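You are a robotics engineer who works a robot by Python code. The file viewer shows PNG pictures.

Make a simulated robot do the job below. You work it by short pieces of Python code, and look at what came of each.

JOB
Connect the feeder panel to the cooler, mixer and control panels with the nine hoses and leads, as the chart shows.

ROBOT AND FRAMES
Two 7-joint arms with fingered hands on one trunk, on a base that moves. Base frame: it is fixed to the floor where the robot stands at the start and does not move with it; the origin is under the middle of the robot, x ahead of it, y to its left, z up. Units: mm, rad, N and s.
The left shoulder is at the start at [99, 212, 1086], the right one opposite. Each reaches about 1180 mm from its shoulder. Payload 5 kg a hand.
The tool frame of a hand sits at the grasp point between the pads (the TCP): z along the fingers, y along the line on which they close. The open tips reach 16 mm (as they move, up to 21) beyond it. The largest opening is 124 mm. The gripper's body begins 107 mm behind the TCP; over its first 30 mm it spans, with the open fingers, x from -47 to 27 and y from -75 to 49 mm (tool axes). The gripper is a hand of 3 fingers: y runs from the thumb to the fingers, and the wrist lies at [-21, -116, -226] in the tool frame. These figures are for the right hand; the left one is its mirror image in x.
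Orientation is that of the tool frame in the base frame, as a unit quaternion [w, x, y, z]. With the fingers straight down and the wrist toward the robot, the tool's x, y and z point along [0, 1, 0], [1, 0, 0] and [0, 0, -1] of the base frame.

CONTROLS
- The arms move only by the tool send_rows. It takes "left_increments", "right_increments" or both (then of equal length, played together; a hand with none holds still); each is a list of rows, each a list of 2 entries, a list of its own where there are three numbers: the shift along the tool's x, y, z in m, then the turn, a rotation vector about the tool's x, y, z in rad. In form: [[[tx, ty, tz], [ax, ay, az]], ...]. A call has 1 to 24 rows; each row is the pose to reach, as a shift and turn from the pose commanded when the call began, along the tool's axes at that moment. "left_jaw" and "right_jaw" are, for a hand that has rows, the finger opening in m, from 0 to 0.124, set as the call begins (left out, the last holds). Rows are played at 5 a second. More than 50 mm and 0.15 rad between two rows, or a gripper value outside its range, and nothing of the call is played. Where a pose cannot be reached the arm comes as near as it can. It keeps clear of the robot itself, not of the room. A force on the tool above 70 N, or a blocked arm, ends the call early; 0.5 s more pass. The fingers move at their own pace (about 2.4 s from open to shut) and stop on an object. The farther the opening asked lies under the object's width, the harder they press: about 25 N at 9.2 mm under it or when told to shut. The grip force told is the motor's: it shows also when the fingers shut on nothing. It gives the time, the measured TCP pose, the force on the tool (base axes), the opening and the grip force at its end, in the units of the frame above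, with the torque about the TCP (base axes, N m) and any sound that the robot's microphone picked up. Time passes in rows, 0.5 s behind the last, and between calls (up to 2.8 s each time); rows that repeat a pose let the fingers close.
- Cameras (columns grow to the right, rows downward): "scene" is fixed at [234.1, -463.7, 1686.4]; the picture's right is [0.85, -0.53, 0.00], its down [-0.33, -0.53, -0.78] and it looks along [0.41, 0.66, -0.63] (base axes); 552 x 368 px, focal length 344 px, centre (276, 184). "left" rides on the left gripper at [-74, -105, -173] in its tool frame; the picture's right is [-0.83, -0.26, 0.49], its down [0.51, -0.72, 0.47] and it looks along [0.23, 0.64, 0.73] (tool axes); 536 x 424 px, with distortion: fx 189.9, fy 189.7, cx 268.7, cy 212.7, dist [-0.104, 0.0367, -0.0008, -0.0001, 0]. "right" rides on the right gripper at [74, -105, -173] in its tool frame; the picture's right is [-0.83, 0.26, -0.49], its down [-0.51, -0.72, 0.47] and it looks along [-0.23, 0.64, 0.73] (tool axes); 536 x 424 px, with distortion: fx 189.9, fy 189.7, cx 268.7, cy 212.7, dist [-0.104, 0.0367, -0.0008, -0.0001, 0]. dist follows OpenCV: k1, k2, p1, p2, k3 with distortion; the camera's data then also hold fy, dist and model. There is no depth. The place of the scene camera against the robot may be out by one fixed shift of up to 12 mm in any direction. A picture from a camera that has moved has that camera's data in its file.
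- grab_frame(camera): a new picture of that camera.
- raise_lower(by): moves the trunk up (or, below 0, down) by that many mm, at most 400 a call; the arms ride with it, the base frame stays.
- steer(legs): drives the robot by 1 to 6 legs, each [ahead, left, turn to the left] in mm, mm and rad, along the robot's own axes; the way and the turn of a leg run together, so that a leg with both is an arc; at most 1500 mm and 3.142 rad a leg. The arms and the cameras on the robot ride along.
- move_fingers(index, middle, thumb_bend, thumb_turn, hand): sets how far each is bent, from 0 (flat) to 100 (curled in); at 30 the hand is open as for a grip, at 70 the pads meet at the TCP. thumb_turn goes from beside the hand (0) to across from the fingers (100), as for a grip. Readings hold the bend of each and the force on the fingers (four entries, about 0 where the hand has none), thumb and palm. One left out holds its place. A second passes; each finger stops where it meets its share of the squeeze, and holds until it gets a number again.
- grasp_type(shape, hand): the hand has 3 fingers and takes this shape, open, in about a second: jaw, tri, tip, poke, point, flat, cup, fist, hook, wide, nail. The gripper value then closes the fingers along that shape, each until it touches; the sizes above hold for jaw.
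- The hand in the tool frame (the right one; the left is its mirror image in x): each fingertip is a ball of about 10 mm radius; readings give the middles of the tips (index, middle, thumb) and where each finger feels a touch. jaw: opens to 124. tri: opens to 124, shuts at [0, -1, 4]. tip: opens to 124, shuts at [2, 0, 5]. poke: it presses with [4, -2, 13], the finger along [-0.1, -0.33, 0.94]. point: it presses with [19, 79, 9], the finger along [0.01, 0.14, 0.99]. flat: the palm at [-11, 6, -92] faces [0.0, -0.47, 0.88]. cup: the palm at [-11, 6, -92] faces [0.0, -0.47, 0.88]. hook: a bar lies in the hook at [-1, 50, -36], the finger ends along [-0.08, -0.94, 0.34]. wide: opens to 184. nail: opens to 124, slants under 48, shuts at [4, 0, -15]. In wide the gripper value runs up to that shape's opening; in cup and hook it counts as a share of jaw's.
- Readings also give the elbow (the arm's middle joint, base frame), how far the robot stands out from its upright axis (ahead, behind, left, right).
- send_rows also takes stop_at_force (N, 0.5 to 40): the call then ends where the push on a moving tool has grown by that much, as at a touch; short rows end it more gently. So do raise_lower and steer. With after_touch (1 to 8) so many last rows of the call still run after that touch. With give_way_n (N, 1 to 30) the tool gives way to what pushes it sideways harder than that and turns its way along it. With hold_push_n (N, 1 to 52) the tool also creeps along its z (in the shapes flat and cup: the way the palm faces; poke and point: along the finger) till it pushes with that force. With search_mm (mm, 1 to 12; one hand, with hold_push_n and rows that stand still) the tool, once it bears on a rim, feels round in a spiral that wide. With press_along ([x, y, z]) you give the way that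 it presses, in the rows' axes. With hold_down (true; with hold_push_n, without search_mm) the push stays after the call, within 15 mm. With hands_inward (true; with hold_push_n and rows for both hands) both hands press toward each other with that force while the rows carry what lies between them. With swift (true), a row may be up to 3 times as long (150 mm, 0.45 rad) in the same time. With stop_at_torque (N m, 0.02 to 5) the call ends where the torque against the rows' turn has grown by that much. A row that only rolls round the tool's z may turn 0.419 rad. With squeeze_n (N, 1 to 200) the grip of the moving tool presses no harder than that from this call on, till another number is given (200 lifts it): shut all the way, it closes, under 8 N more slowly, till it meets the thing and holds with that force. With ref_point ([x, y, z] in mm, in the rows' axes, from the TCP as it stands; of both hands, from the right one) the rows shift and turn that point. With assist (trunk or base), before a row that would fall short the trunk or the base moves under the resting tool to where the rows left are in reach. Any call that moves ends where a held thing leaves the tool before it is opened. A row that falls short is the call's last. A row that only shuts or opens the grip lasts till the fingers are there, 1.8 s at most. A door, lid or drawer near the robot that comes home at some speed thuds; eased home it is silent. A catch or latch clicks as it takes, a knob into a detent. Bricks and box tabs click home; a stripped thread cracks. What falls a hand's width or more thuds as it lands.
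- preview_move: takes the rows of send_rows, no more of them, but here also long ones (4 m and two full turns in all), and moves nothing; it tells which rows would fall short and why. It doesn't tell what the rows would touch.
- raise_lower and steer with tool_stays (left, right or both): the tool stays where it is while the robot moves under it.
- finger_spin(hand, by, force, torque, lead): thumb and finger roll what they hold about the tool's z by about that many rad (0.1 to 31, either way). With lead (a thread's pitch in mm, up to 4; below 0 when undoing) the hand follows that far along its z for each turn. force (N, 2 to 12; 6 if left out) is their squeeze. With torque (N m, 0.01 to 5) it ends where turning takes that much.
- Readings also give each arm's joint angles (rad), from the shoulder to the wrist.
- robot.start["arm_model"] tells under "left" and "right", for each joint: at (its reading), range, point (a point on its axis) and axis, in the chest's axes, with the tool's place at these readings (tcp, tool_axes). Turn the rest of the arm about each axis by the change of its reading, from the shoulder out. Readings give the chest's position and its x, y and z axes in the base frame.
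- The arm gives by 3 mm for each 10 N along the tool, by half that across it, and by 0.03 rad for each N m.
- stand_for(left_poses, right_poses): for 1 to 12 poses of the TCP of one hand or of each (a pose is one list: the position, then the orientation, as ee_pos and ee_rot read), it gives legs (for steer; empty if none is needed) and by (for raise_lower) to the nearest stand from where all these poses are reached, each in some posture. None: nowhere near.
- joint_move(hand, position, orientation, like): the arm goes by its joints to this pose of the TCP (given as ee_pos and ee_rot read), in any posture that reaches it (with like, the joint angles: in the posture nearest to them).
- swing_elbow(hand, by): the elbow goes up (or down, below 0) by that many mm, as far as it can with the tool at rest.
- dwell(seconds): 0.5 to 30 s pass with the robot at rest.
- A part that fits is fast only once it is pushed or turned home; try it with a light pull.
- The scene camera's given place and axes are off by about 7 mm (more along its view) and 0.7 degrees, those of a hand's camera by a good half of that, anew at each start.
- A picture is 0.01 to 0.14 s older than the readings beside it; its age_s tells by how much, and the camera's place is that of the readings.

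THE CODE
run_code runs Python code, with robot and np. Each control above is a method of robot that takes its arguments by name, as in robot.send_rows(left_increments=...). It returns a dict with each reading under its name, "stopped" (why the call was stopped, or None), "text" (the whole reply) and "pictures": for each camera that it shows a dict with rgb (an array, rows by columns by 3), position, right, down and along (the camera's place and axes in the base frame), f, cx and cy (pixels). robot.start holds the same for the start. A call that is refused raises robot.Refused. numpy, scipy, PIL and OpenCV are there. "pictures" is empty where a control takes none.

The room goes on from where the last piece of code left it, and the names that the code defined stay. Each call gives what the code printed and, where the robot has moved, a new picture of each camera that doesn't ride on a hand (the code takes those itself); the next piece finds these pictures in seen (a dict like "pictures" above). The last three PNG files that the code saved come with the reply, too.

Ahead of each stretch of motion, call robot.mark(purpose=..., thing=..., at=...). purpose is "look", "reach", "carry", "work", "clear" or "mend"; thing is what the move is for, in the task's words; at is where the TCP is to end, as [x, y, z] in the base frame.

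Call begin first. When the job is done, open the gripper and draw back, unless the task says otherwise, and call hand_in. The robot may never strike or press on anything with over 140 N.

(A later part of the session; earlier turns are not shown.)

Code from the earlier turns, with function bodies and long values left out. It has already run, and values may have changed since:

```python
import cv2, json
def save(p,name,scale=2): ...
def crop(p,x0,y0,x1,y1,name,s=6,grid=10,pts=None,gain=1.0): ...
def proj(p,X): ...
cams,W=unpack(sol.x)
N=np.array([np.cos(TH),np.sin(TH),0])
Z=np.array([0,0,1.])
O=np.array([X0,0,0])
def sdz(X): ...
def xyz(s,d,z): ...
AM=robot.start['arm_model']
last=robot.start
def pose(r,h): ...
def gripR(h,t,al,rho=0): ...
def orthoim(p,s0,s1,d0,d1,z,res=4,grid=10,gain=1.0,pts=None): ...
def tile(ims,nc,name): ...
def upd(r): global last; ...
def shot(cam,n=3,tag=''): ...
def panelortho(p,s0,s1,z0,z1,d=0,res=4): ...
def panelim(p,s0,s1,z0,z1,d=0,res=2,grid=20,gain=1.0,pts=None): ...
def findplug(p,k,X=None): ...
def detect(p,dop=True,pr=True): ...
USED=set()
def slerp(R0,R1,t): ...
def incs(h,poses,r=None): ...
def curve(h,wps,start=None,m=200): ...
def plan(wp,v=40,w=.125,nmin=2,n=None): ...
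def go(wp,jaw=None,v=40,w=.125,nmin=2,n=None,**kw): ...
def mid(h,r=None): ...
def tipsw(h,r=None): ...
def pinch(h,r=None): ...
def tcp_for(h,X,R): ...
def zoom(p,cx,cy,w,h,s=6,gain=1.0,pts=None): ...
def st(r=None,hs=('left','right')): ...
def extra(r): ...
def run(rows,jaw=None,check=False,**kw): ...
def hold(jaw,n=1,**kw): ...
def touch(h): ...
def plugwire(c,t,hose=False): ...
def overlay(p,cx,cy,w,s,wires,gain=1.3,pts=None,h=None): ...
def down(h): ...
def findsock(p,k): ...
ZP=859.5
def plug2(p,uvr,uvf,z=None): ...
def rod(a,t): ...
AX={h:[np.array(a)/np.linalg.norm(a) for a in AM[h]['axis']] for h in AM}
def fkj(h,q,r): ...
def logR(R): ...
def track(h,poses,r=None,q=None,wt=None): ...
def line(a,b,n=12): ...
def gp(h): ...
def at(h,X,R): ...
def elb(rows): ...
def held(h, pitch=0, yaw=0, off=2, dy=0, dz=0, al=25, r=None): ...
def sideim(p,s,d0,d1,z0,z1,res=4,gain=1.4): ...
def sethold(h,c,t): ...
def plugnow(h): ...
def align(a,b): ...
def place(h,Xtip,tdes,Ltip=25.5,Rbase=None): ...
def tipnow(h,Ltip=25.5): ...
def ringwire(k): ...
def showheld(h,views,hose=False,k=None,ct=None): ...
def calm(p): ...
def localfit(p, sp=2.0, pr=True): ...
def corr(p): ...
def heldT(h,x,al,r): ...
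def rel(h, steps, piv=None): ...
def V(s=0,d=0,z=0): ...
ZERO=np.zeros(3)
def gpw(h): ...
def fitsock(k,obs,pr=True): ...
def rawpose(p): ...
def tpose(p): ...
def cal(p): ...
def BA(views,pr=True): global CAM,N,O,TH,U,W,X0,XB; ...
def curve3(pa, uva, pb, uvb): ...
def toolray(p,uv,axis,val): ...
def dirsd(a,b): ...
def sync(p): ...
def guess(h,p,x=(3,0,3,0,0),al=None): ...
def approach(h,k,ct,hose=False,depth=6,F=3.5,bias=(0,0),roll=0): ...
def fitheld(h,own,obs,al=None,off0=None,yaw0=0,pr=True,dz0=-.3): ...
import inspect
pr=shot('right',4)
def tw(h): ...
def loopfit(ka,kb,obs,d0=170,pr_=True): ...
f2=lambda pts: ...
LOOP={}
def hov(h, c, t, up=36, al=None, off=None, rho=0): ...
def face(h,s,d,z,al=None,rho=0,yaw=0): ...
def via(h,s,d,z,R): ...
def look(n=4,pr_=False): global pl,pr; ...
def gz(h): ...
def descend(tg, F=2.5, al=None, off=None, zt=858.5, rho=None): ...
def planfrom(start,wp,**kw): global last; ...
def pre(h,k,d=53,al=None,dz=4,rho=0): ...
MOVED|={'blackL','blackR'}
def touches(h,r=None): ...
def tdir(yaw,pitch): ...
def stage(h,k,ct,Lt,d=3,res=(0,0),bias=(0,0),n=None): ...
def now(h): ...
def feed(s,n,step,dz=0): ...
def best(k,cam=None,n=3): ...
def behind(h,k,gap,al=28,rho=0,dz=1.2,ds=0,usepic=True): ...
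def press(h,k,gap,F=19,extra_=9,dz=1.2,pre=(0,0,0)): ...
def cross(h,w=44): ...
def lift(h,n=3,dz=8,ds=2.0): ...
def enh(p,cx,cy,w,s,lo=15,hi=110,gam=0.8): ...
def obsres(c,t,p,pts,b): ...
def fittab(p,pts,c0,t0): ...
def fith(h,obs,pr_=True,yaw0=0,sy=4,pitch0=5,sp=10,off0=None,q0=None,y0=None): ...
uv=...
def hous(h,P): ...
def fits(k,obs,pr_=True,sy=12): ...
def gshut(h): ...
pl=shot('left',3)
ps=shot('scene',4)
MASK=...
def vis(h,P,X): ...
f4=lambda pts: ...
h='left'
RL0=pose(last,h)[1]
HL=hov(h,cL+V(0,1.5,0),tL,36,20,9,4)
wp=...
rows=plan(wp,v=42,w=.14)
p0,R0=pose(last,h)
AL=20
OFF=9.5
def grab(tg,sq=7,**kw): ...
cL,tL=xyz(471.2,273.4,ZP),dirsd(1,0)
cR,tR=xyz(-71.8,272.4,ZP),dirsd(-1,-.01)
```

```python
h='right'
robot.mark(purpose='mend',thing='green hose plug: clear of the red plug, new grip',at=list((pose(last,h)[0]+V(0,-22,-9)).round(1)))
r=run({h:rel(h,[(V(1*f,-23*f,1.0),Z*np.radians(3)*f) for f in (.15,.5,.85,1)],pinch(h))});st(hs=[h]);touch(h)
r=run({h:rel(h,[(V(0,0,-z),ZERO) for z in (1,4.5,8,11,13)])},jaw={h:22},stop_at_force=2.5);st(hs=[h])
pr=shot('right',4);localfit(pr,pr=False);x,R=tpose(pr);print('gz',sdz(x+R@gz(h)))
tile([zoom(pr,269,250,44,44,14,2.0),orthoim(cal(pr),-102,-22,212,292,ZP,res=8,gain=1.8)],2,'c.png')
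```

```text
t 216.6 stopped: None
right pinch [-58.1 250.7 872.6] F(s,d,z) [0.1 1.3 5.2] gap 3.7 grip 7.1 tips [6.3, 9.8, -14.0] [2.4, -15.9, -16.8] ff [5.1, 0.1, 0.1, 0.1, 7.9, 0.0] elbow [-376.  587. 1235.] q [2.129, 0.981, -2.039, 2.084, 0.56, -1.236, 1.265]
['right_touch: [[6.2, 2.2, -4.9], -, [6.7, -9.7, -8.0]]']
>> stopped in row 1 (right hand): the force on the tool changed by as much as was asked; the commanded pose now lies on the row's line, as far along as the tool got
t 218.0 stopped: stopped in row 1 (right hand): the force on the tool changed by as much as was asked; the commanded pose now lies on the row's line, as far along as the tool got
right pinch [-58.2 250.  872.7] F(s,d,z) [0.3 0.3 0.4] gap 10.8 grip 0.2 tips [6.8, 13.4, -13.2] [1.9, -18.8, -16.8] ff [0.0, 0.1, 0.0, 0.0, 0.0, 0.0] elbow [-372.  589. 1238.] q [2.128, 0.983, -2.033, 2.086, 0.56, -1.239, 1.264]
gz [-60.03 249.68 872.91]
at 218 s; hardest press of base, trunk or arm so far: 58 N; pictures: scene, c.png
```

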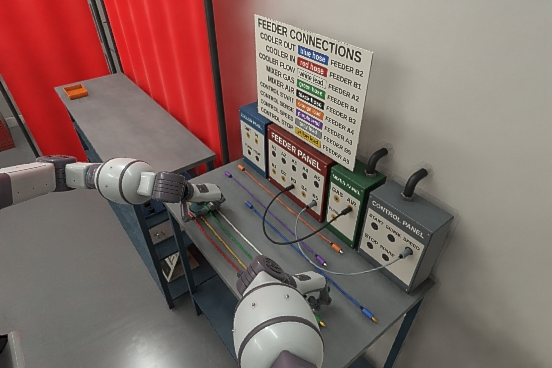

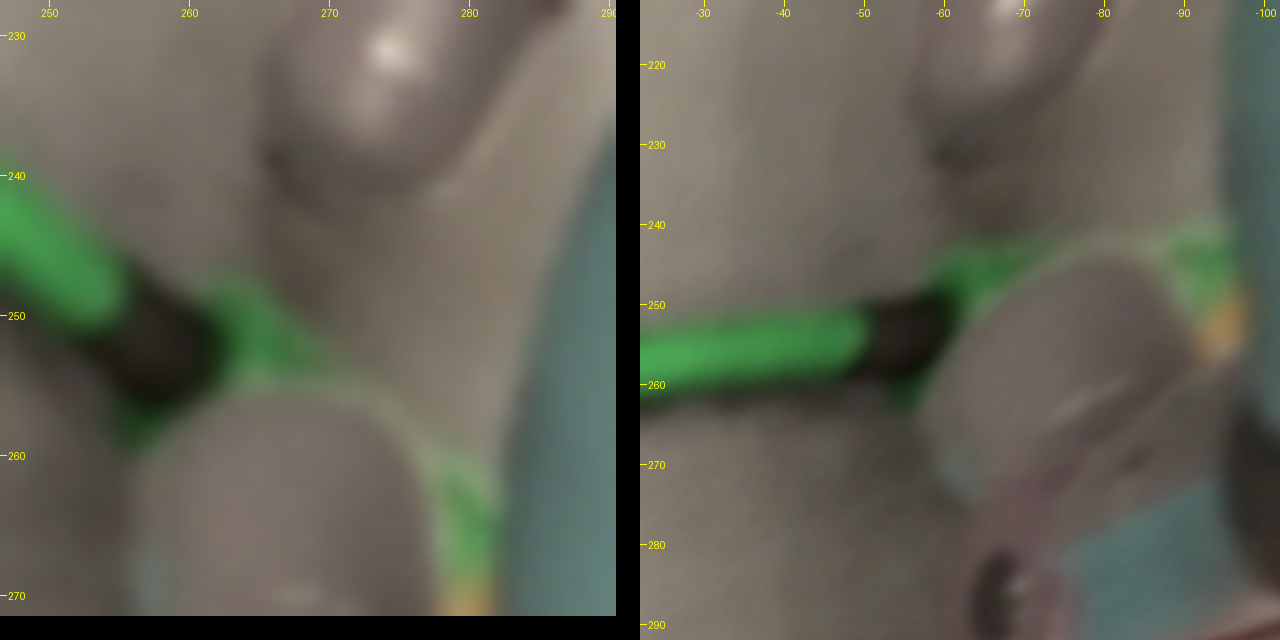

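```python
def grab(tg,sq=7,jaw=None,**kw):
    if jaw: kw['jaw']=jaw
    descend(tg,rho={h:4 for h in tg},**kw)
    if max(sdz(pinch(h))[2] for h in tg)>865.3: print('pinch too high, not closing');return False
    rows={}
    for h in tg:
        Fz=last[h+'_wrist_force'][2];z=sdz(pinch(h))[2];dn=float(np.clip(z-860.3,0.3,3)) if Fz<2 else 0.3
        rows[h]=rel(h,[(-Z*dn,ZERO)]*4)
    kw2={'press_along':down(list(tg)[0])} if len(tg)==1 else {}
    r=run(rows,jaw={h:0 for h in tg},squeeze_n=sq,hold_push_n=3,**kw2);st(hs=list(tg))
    for h in tg: touch(h)
    return True
def descend(tg,F=2.5,al=None,off=None,zt=858.5,rho=None,jaw=None):
    rows={};n=0
    for h,(c,t) in tg.items():
        x,R=tpose({'left':pl,'right':pr}[h]);Rt=gripR(h,t,(al or {}).get(h,AL),(rho or {}).get(h,0));g0=x+R@gz(h);X=c-(OFF if off is None else off)*t
        dl=X-g0;dl[2]=0;H=g0[2]-zt;dr=logR(Rt@R.T);piv=pose(last,h)[0]+(g0-x)
        n=n or max(4,int(np.ceil(H/5)));fs=np.arange(1,n+1)/n;fz=fs**(1.6 if jaw else 1)
        rows[h]=rel(h,[(dl*min(1,f*2)-Z*H*g,dr*min(1,f*2)) for f,g in zip(fs,fz)],piv);print(h,'shift',(sdz(O+dl)).round(1),'turn %.1f'%np.degrees(np.linalg.norm(dr)))
    r=run(rows,jaw=jaw,stop_at_force=F)
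    for h in tg:
        if r['stopped'] and len(tg)>1 and last[h+'_wrist_force'][2]<0.8 and 863.5<sdz(pinch(h))[2]<870:
            run({h:rel(h,[(-Z*k,ZERO) for k in (2,4,5.5)])},stop_at_force=F)
    st(hs=list(tg))
cR,tR=xyz(-71.4,251.7,ZP),dirsd(-1,-.09)
robot.mark(purpose='mend',thing='green hose plug: new grip',at=list(hov('right',cR,tR,0)[0].round(1)))
grab({'right':(cR,tR)},jaw={'right':23})
look(6);PT={'left':pl,'right':pr};tile([zoom(pl,259,250,44,44,16,1.6),zoom(pr,269,250,44,44,16,2.0)],2,'c.png');st(hs=['left']);touch('left')
```

```text
right shift [-1.9  2.9  0. ] turn 1.5
>> stopped in row 4 (right hand): the force on the tool changed by as much as was asked; the commanded pose now lies on the row's line, as far along as the tool got
t 219.6 stopped: stopped in row 4 (right hand): the force on the tool changed by as much as was asked; the commanded pose now lies on the row's line, as far along as the tool got
right pinch [-60.3 250.8 862.6] F(s,d,z) [-0.1 -0.2 -1.1] gap 24.1 grip 0.1 tips [3.8, 22.0, -13.8] [1.7, -22.3, -17.2] ff [0.0, 0.0, 0.0, 0.1, 0.4, 0.0] elbow [-374.  591. 1231.] q [2.105, 0.991, -2.035, 2.084, 0.534, -1.216, 1.257]
t 221.0 stopped: None
right pinch [-59.  253.  862.1] F(s,d,z) [ 0.1 -0.9  1.8] gap 10.5 grip 6.7 tips [5.7, 13.2, -15.6] [3.3, -17.8, -16.7] ff [5.6, 0.1, 0.0, 0.0, 4.0, 0.0] elbow [-375.  590. 1228.] q [2.103, 0.993, -2.033, 2.084, 0.531, -1.215, 1.257]
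['right_touch: [[6.3, 5.6, -12.0], -, [4.3, -8.8, -14.1]]']
left 7 sockets; pinch pic [461.9 273.6 862.6] read [462.1 273.3 862. ]
right 4 sockets; pinch pic [-60.6 252.9 861.5] read [-59.  253.  862.1]
t 221.0 stopped: None
left pinch [462.1 273.3 862. ] F(s,d,z) [0.2 0.5 0.2] gap 9.8 grip 6.8 tips [-5.9, 14.3, -14.6] [-3.4, -17.6, -16.8] ff [6.5, 0.0, 0.0, 0.0, 6.2, 0.1] elbow [ 780.  646. 1008.] q [1.243, 0.883, -1.002, 2.126, 0.323, -1.599, 0.873]
['left_touch: [[-4.7, 6.3, -12.7], -, [-3.3, -8.1, -13.9]]']
at 221 s; hardest press of base, trunk or arm so far: 58 N; pictures: scene, c.png
```

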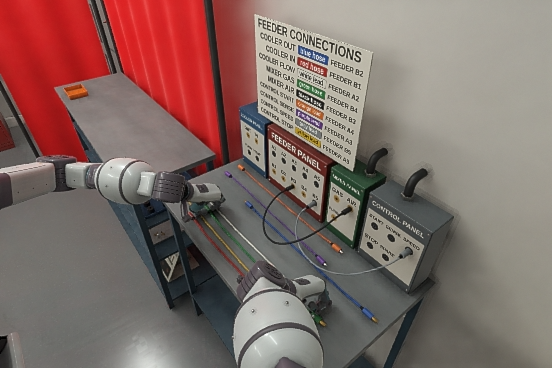

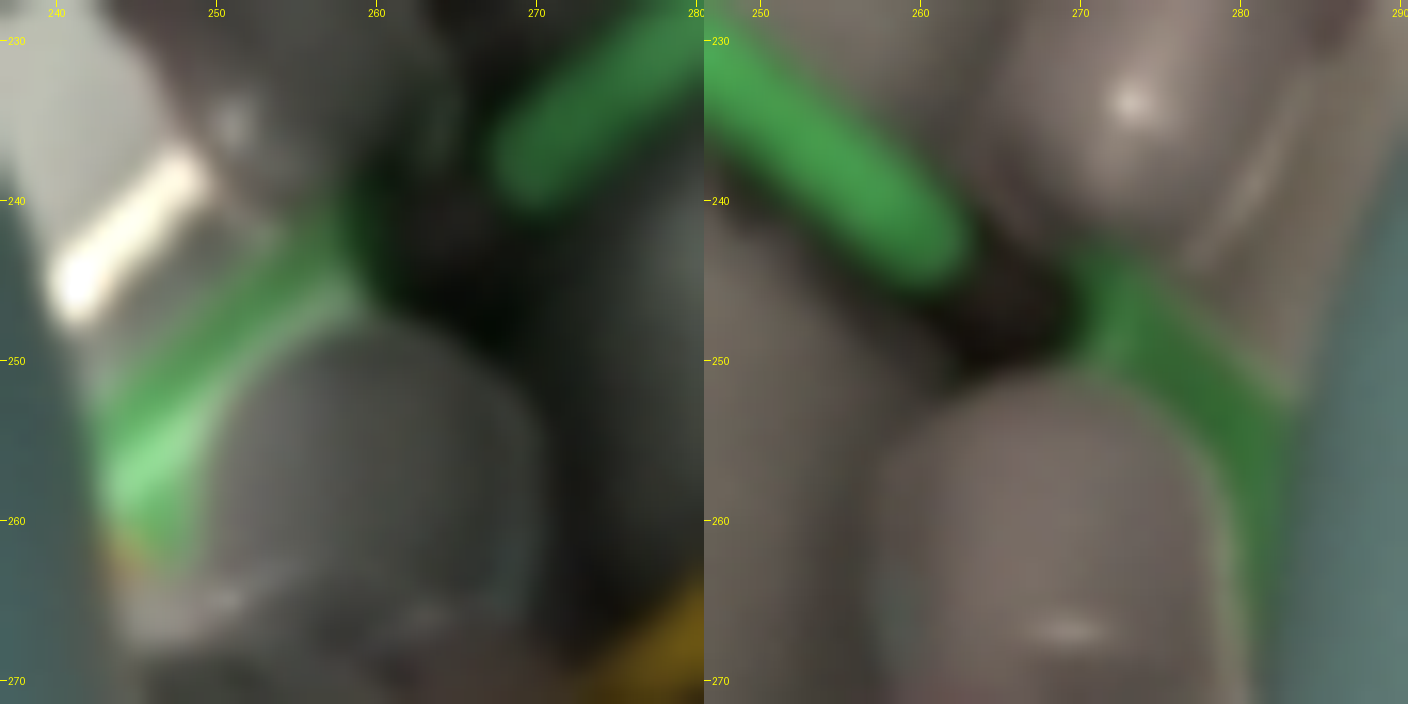

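```python
sync(pl);sync(pr)
FL=face('left',340,100,972,20,0,20);FR=face('right',120.7,55,1006.5,20,-6,0)
RL0=pose(last,'left')[1];RR0=pose(last,'right')[1]
l0={'left':lift('left'),'right':lift('right')}
wp={'left':[via('left',445,270,950,slerp(RL0,FL[1],.12)),via('left',385,200,990,slerp(RL0,FL[1],.65)),FL],
    'right':[via('right',-35,252,960,slerp(RR0,FR[1],.1)),via('right',100,215,1035,slerp(RR0,FR[1],.65)),via('right',121,105,1018,FR[1]),FR]}
rw=planfrom({h:l0[h][-1] for h in l0},wp,v=32,w=.11)
rows={h:l0[h]+rw[h] for h in rw};elb(rows)
print([round(np.linalg.norm(a[0]-b[0])) for a,b in zip(rows['left'],rows['right'])])
print([sdz(P[0]+P[1]@gz('right')).round().astype(int).tolist() for P in rows['right']])
MOVED|={'greenL','greenR'}
robot.mark(purpose='carry',thing='green hose',at=list(FR[0].round(1)))
r=run(rows,jaw={'left':0,'right':0},squeeze_n=8,check=True);st();touch('left');touch('right')
look(6);ps=shot('scene',4);localfit(ps,pr=False);save(pl,'a.png')
uv=proj(cal(pl),gpw('right')+10*N)[0]
tile([zoom(pr,269,250,44,44,16,1.9),zoom(pl,*uv,44,44,16,1.5),zoom(pl,259,250,44,44,16,1.5)],3,'c.png')
```

```text
Traceback (most recent call last):
  File "code142", line 8, in <module>
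    rows={h:l0[h]+rw[h] for h in rw};elb(rows)
                                     ~~~^^^^^^
  File "code34", line 12, in elb
    o=track(h,rows[h]);e=np.array([sdz(a[1][3]) for a in o]);q=np.array([a[0] for a in o]);lo,hi=np.array(AM[h]['range']).T
  File "code33", line 17, in track
    pp,RR_,ps,Jm=fkj(h,q,r);e=np.r_[p-pp,logR(R@RR_.T)]
                 ~~~^^^^^^^
  File "code33", line 8, in fkj
    p=PT[h][i];ps.append(R@p+t);ax.append(R@AX[h][i]);Ri=rod(AX[h][i],q[i]-m['at'][i]);t=t+R@(p-Ri@p);R=R@Ri
      ~~~~~^^^
KeyError: 0
at 221 s; hardest press of base, trunk or arm so far: 58 N; pictures: none, as the robot has not moved
```

```python
PTAB=dict(PT);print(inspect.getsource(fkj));print(type(AX['left']),AM['left'].keys())
PT={h:np.array(AM[h]['point'],float) for h in AM}
for h in ('left','right'): print(fkj(h,np.array(last[h+'_joint angles']),last)[0],pose(last,h)[0])
elb(rows)
print([round(np.linalg.norm(a[0]-b[0])) for a,b in zip(rows['left'],rows['right'])])
print([sdz(P[0]+P[1]@gz('right')).round().astype(int).tolist() for P in rows['right']])
```

```text
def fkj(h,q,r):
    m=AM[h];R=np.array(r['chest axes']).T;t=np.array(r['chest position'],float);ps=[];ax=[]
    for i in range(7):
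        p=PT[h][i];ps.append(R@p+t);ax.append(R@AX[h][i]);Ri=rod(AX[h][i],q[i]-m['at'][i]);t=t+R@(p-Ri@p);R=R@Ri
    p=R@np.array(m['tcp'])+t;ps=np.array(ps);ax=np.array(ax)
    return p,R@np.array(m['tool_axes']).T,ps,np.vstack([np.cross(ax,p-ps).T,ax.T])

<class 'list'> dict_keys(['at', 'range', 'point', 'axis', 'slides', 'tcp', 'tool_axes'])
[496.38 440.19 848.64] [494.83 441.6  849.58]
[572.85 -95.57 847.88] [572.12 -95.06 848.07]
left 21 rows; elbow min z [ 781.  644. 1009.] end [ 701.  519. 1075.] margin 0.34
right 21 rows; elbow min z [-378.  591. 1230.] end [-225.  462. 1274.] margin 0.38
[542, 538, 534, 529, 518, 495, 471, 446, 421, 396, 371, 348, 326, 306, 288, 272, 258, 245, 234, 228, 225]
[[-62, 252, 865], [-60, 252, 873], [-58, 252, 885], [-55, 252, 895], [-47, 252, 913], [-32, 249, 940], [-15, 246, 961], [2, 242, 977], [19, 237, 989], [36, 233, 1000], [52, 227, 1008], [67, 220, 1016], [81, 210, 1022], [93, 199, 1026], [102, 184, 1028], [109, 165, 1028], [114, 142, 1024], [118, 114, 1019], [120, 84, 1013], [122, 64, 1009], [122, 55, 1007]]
at 221 s; hardest press of base, trunk or arm so far: 58 N; pictures: none, as the robot has not moved
```

```python
MOVED|={'greenL','greenR'}
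robot.mark(purpose='carry',thing='green hose',at=list(FR[0].round(1)))
r=run(rows,jaw={'left':0,'right':0},squeeze_n=8,check=True);st();touch('left');touch('right')
look(6);ps=shot('scene',4);localfit(ps,pr=False);save(pl,'a.png')
def views(h,w=44,s=16,go=None):
    own={'left':pl,'right':pr}[h];o={'left':pr,'right':pl}[h];g=lambda p:1.9 if p['cam']=='right' else 1.5
    out=[zoom(own,259 if h=='left' else 269,250,w,w,s,g(own))];X=gpw(h)+10*N;uv=proj(cal(o),X)[0]
    if 22<uv[0]<514 and 22<uv[1]<402 and (X-o['position'])@o['along']>0: out.append(zoom(o,*uv,w,w,s,g(o)))
    return out
tile(views('right')+views('left')[:1],3,'c.png')
```

```text
>> heard: thud | stopped in row 9 (right hand): the held thing left the tool; the commanded pose is now the measured one
t 223.3 stopped: stopped in row 9 (right hand): the held thing left the tool; the commanded pose is now the measured one
left pinch [433.8 256.2 947.6] F(s,d,z) [-0.1 -0.3 -0.6] gap 9.7 grip 8.2 tips [-5.9, 14.3, -14.6] [-3.4, -17.6, -16.8] ff [6.1, 0.0, 0.0, 0.0, 6.2, 0.1] elbow [ 780.  623. 1041.] q [1.363, 0.88, -0.946, 2.157, 0.51, -1.557, 0.639]
right pinch [ -7.8 244.9 967.9] F(s,d,z) [-0.4  0.7  1. ] gap 0.3 grip 0.1 tips [6.1, 6.8, -13.8] [2.8, -10.8, -16.7] ff [0.0, 0.0, 0.0, 0.0, 0.0, 0.0] elbow [-372.  591. 1281.] q [2.265, 0.988, -1.97, 2.133, 0.763, -1.11, 0.89]
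['left_touch: [[-4.9, 5.7, -13.5], -, [-2.8, -8.2, -13.3]]']
[]
left 8 sockets; pinch pic [434.8 257.1 947.2] read [433.8 256.2 947.6]
right 6 sockets; pinch pic [ -6.5 244.1 966.6] read [ -7.8 244.9 967.9]
at 224 s; hardest press of base, trunk or arm so far: 58 N; pictures: scene, a.png
```

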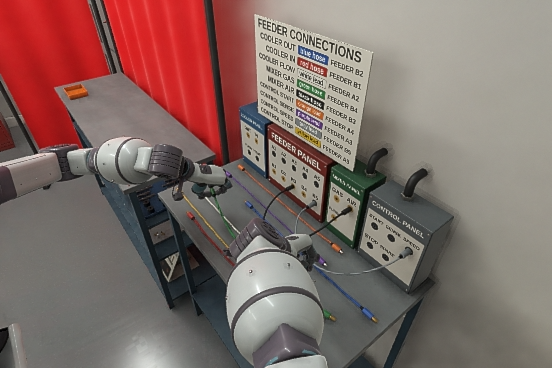

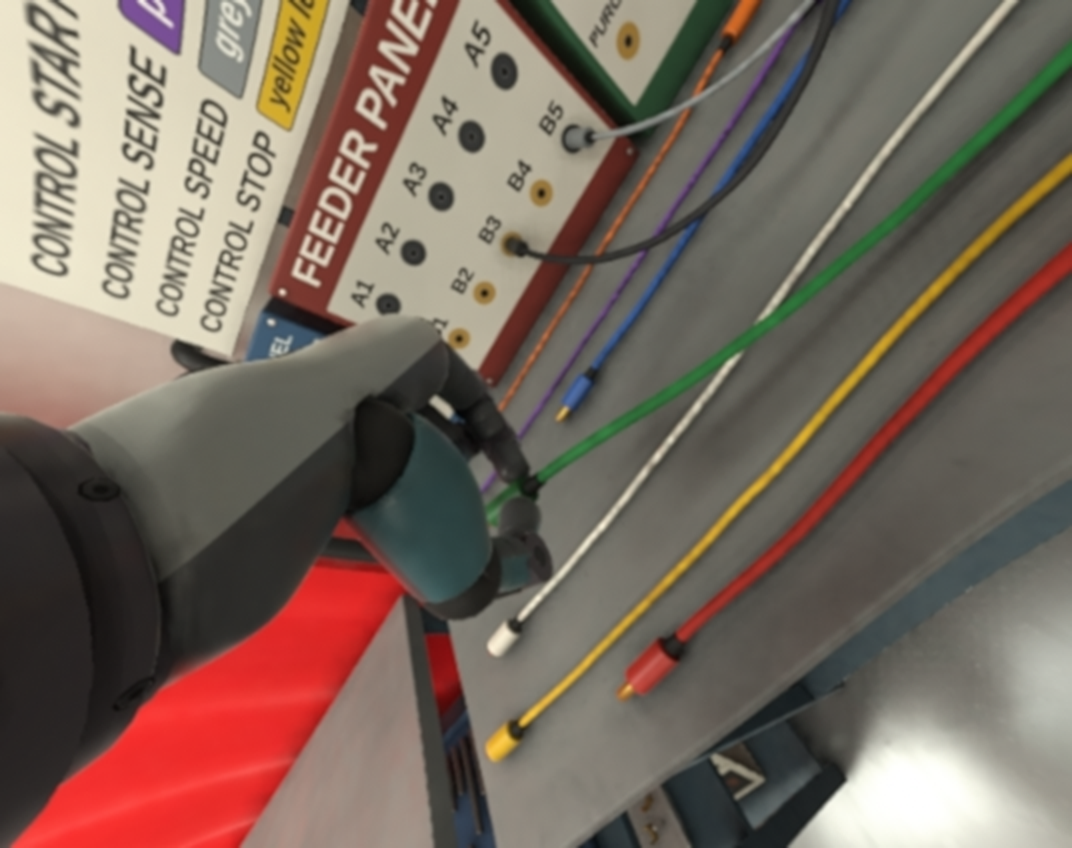

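```python
save(pr,'a.png')
tile([orthoim(cal(pr),-140,20,190,350,ZP,res=5,gain=1.8),orthoim(cal(ps),-140,20,190,350,ZP,res=5,gain=1.4)],2,'b.png')
tile([zoom(pl,259,250,44,44,16,1.6),zoom(PTAB['left'],259,250,44,44,16,1.6)],2,'d.png')
```

```text
at 224 s; hardest press of base, trunk or arm so far: 58 N; pictures: a.png, b.png, d.png
```

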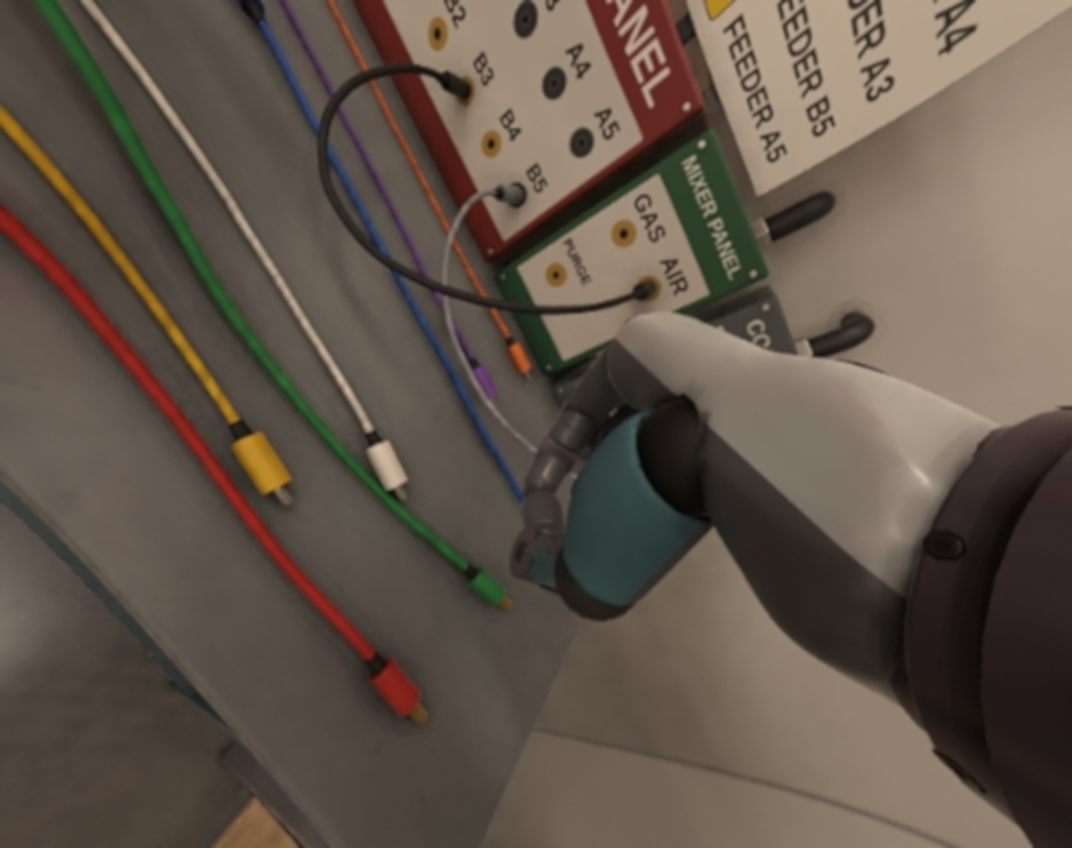

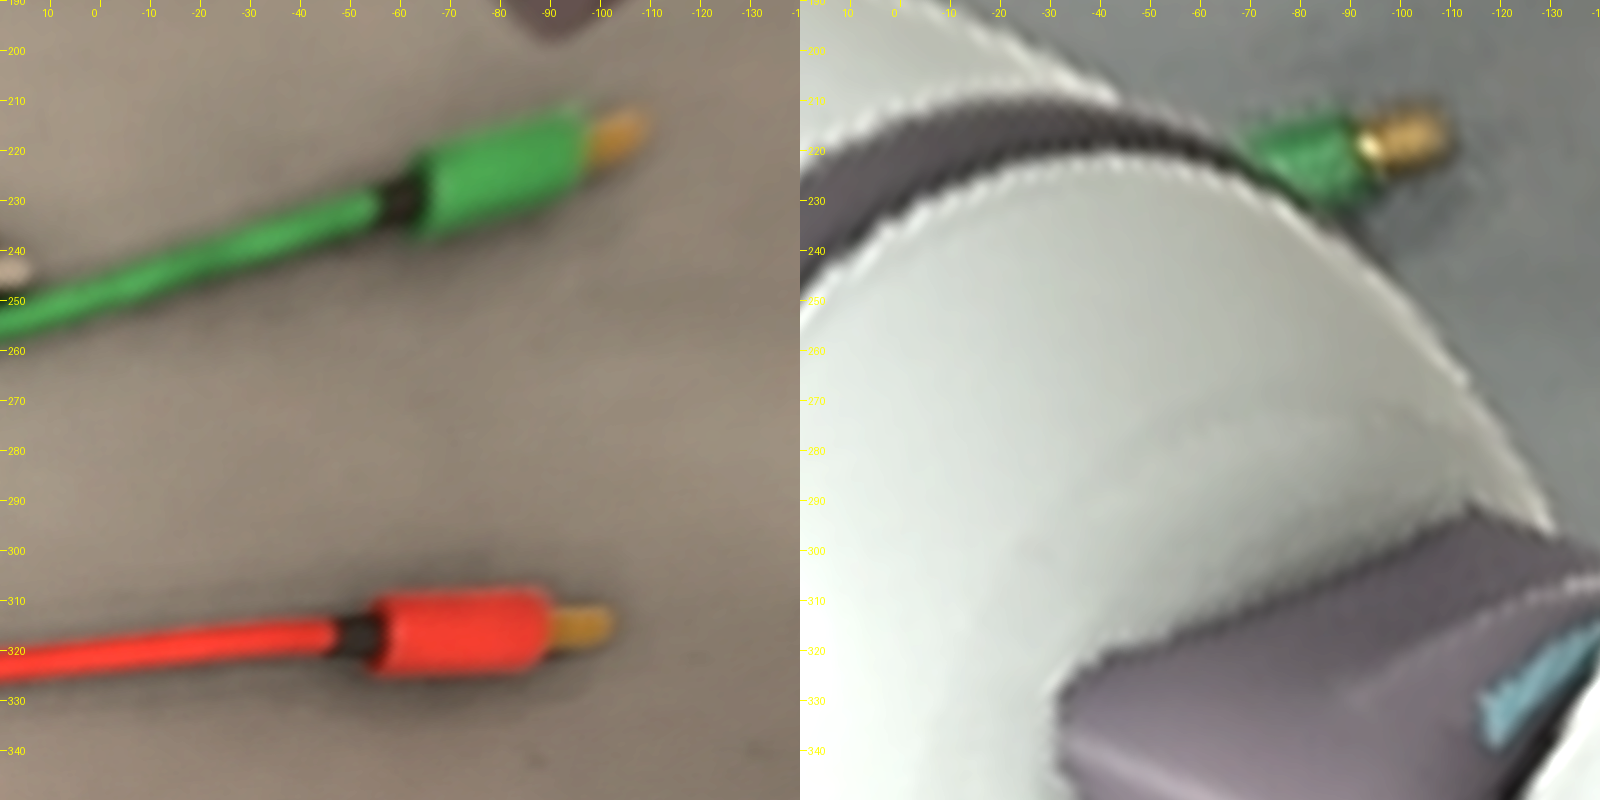

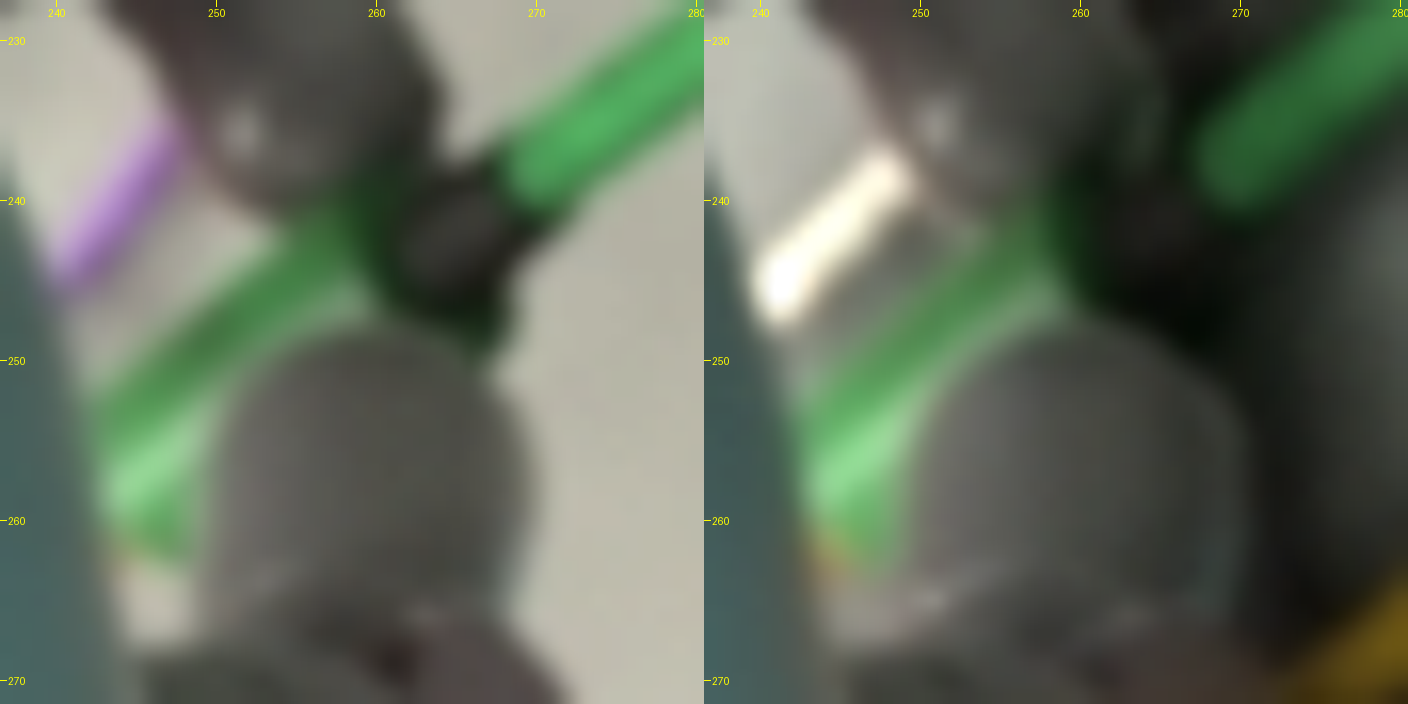

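```python
h='right';sync(pr);OFF=7
cR,tR=xyz(-78.5,224.3,ZP),dirsd(-.963,-.268);HR=hov(h,cR,tR,32,21,7,4)
rows=plan({h:[via(h,-68,228,945,HR[1]),HR]},v=36,w=.12);elb(rows)
robot.mark(purpose='mend',thing='green hose plug: pick up again',at=list(HR[0].round(1)))
r=run(rows,jaw={h:25});st()
pr=shot('right',4);localfit(pr,pr=False)
tile([orthoim(cal(pr),-118,-38,185,265,ZP,res=8,gain=1.8)],1,'c.png')
```

```text
right 5 rows; elbow min z [-392.  611. 1241.] end [-392.  611. 1241.] margin 0.39
t 225.1 stopped: None
left pinch [434.4 256.8 946. ] F(s,d,z) [-0.4 -0.2 -0.1] gap 9.7 grip 7.3 tips [-5.9, 14.3, -14.6] [-3.4, -17.6, -16.8] ff [6.1, 0.0, 0.0, 0.0, 6.1, 0.0] elbow [ 784.  624. 1043.] q [1.351, 0.88, -0.953, 2.15, 0.501, -1.548, 0.642]
right pinch [-70.9 224.8 893.8] F(s,d,z) [-0.1 -0.1  0.2] gap 24.0 grip 0.0 tips [4.0, 22.8, -14.5] [2.5, -23.3, -16.2] ff [0.1, 0.0, 0.1, 0.0, 0.0, 0.0] elbow [-391.  613. 1243.] q [2.117, 1.047, -1.99, 2.047, 0.572, -1.051, 1.016]
at 225 s; hardest press of base, trunk or arm so far: 58 N; pictures: scene, c.png
```

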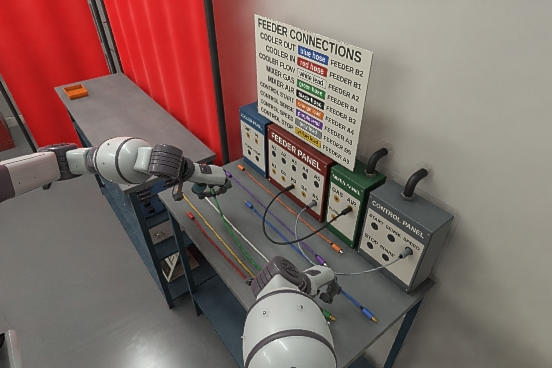

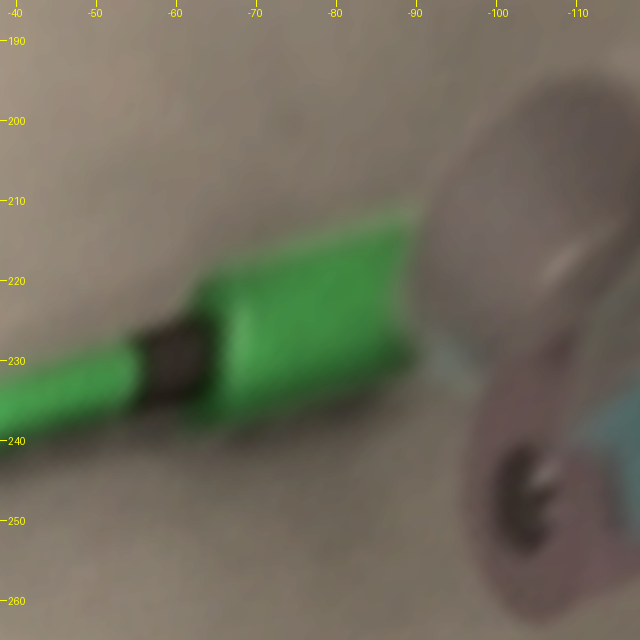

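```python
cR,tR=xyz(-77.2,224.7,ZP),dirsd(-.963,-.268)
robot.mark(purpose='mend',thing='green hose plug: pick up again',at=list(hov('right',cR,tR,0)[0].round(1)))
grab({'right':(cR,tR)},al={'right':20},off=7)
look(6);PTAB['right']=pr;tile([zoom(pr,269,250,44,44,16,2.0),orthoim(cal(pr),-118,-38,185,265,ZP,res=8,gain=1.8,pts=[sdz(tpose(pr)[0]+tpose(pr)[1]@np.array(v))[:2] for v in last['right_fingertips']])],2,'e.png')
```

```text
right shift [ 1.9 -0.   0. ] turn 1.1
>> stopped in row 8 (right hand): the force on the tool changed by as much as was asked; the commanded pose now lies on the row's line, as far along as the tool got
t 227.4 stopped: stopped in row 8 (right hand): the force on the tool changed by as much as was asked; the commanded pose now lies on the row's line, as far along as the tool got
right pinch [-69.6 225.9 863.6] F(s,d,z) [ 0.  -0.6 -0.5] gap 24.0 grip 0.0 tips [4.0, 22.8, -14.5] [2.5, -23.3, -16.2] ff [0.0, 0.1, 0.0, 0.0, 0.4, 0.0] elbow [-390.  608. 1222.] q [2.051, 1.035, -1.979, 2.018, 0.531, -1.019, 1.044]
t 228.8 stopped: None
right pinch [-68.8 227.8 862. ] F(s,d,z) [-0.4 -0.7  2.4] gap 11.5 grip 4.7 tips [5.8, 13.9, -14.9] [3.0, -17.0, -17.5] ff [5.4, 0.0, 0.0, 0.0, 3.2, 0.0] elbow [-387.  609. 1221.] q [2.047, 1.035, -1.977, 2.018, 0.525, -1.018, 1.047]
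['right_touch: [[8.5, 7.2, -10.4], -, [4.0, -8.9, -15.0]]']
left 8 sockets; pinch pic [434.8 257.  947.1] read [434.5 256.8 945.9]
right 4 sockets; pinch pic [-69.6 226.8 861.4] read [-68.8 227.8 862. ]
at 229 s; hardest press of base, trunk or arm so far: 58 N; pictures: scene, e.png
```

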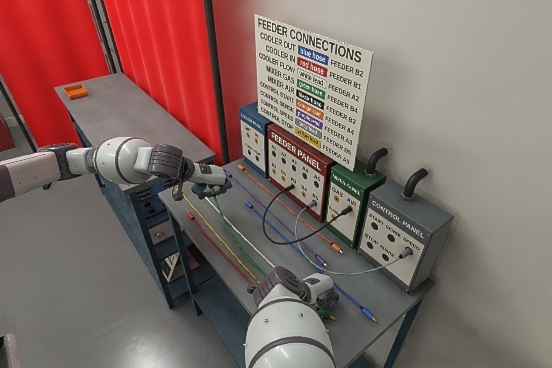

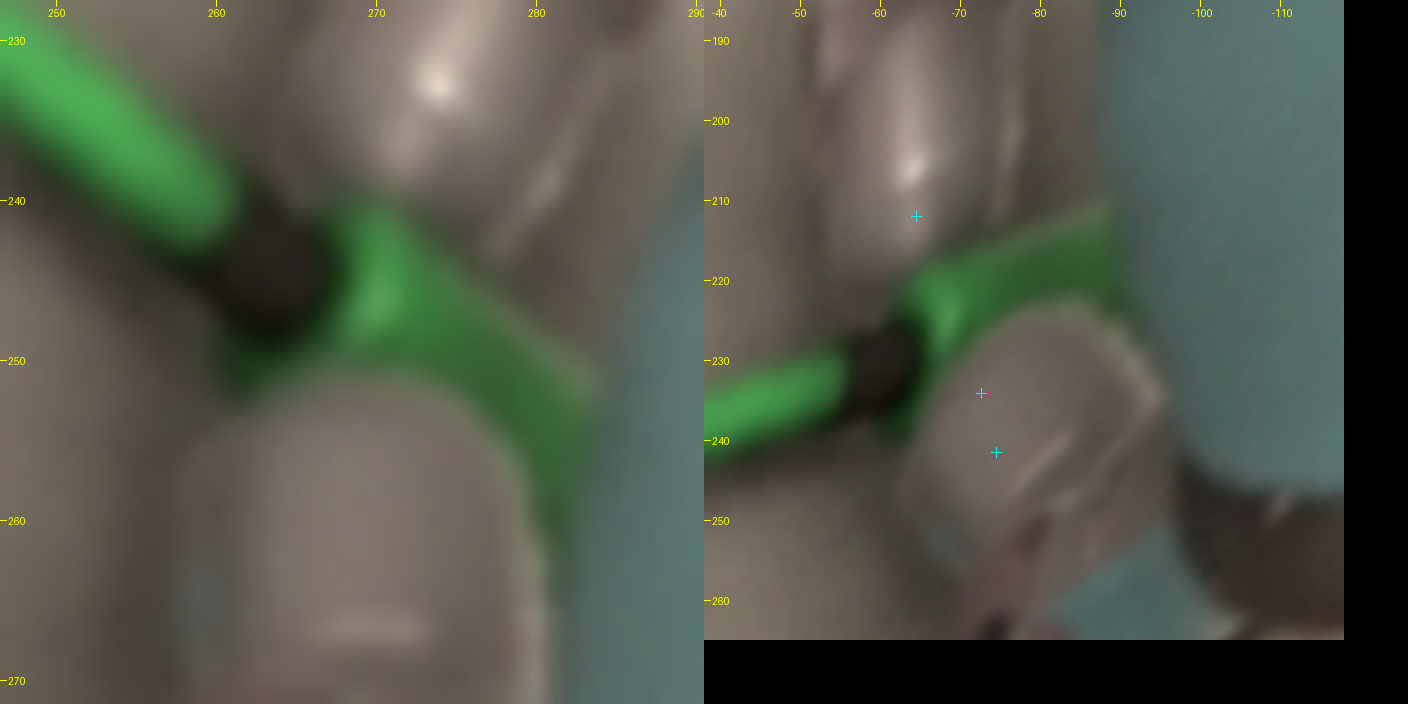

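```python
sync(pl);sync(pr)
FL=face('left',340,100,972,20,0,20);FR=face('right',120.7,53,1006.5,20,-6,0)
RL0=pose(last,'left')[1];RR0=pose(last,'right')[1]
l0={'left':rel('left',[(V(-1,0,0)*k,ZERO) for k in (0,1,3)]),'right':lift('right')}
wp={'left':[via('left',415,245,975,slerp(RL0,FL[1],.2)),via('left',375,190,990,slerp(RL0,FL[1],.7)),FL],
    'right':[via('right',-45,235,960,slerp(RR0,FR[1],.1)),via('right',100,220,1035,slerp(RR0,FR[1],.62)),via('right',121,105,1018,FR[1]),FR]}
rw=planfrom({h:l0[h][-1] for h in l0},wp,v=30,w=.11)
rows={h:l0[h]+rw[h] for h in rw};elb(rows)
print([round(np.linalg.norm(a[0]-b[0])) for a,b in zip(rows['left'],rows['right'])])
robot.mark(purpose='carry',thing='green hose',at=list(FR[0].round(1)))
r=run(rows,jaw={'left':0,'right':0},squeeze_n=8,check=True);st();touch('left');touch('right')
look(6);ps=shot('scene',4);localfit(ps,pr=False);save(pl,'a.png')
tile(views('right')+views('left')[:1],3,'f.png')
```

```text
left 20 rows; elbow min z [ 779.  618. 1042.] end [ 700.  520. 1078.] margin 0.36
right 20 rows; elbow min z [-389.  610. 1225.] end [-222.  462. 1272.] margin 0.43
[529, 525, 520, 514, 501, 479, 454, 427, 398, 370, 344, 320, 298, 280, 265, 252, 241, 232, 227, 226]
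t 233.3 stopped: None
left pinch [338.3 100.1 970.1] F(s,d,z) [ 0.4 -0.4 -0.9] gap 9.7 grip 7.8 tips [-5.9, 14.3, -14.6] [-3.4, -17.6, -16.8] ff [5.8, 0.0, 0.1, 0.1, 6.3, 0.0] elbow [ 700.  521. 1075.] q [1.587, 0.658, -0.997, 1.569, 1.229, -1.108, -0.592]
right pinch [ 122.    53.2 1005.5] F(s,d,z) [-0.2  0.  -0.3] gap 7.4 grip 2.8 tips [6.3, 13.0, -14.3] [2.9, -16.5, -16.2] ff [4.9, 0.1, 0.0, 0.0, 4.8, 0.0] elbow [-222.  462. 1265.] q [2.131, 0.576, -1.745, 1.278, 1.969, -0.897, -1.124]
['left_touch: [[-4.7, 6.3, -12.3], -, [-2.5, -7.7, -14.2]]']
['right_touch: [[1.8, 5.0, -7.0], -, [3.8, -8.4, -8.9]]']
left 5 sockets; pinch pic [338.1  99.3 971.6] read [338.3 100.1 970.1]
right 3 sockets; pinch pic [ 123.    53.3 1004.8] read [ 122.    53.2 1005.5]
at 234 s; hardest press of base, trunk or arm so far: 58 N; pictures: scene, a.png
```

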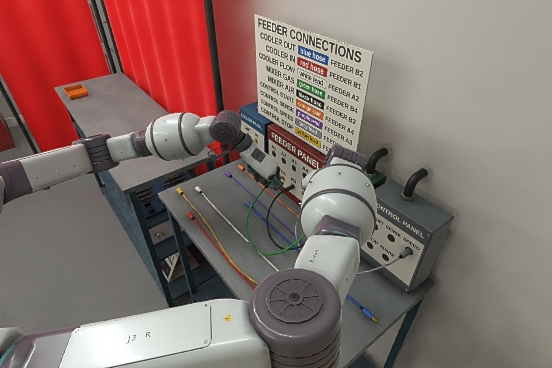

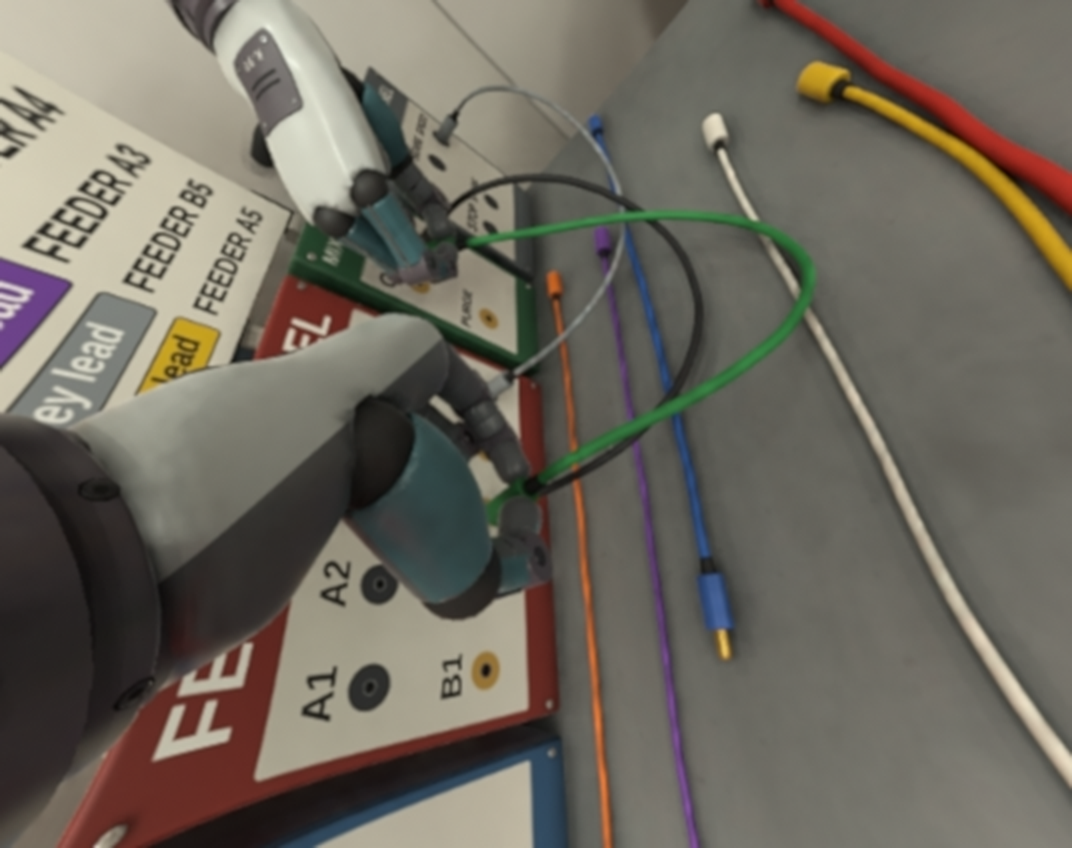

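```python
tile(views('right',44,14)+views('left',44,14)[:1],3,'f.png');save(pr,'b.png')
```

```text
at 234 s; hardest press of base, trunk or arm so far: 58 N; pictures: f.png, b.png
```

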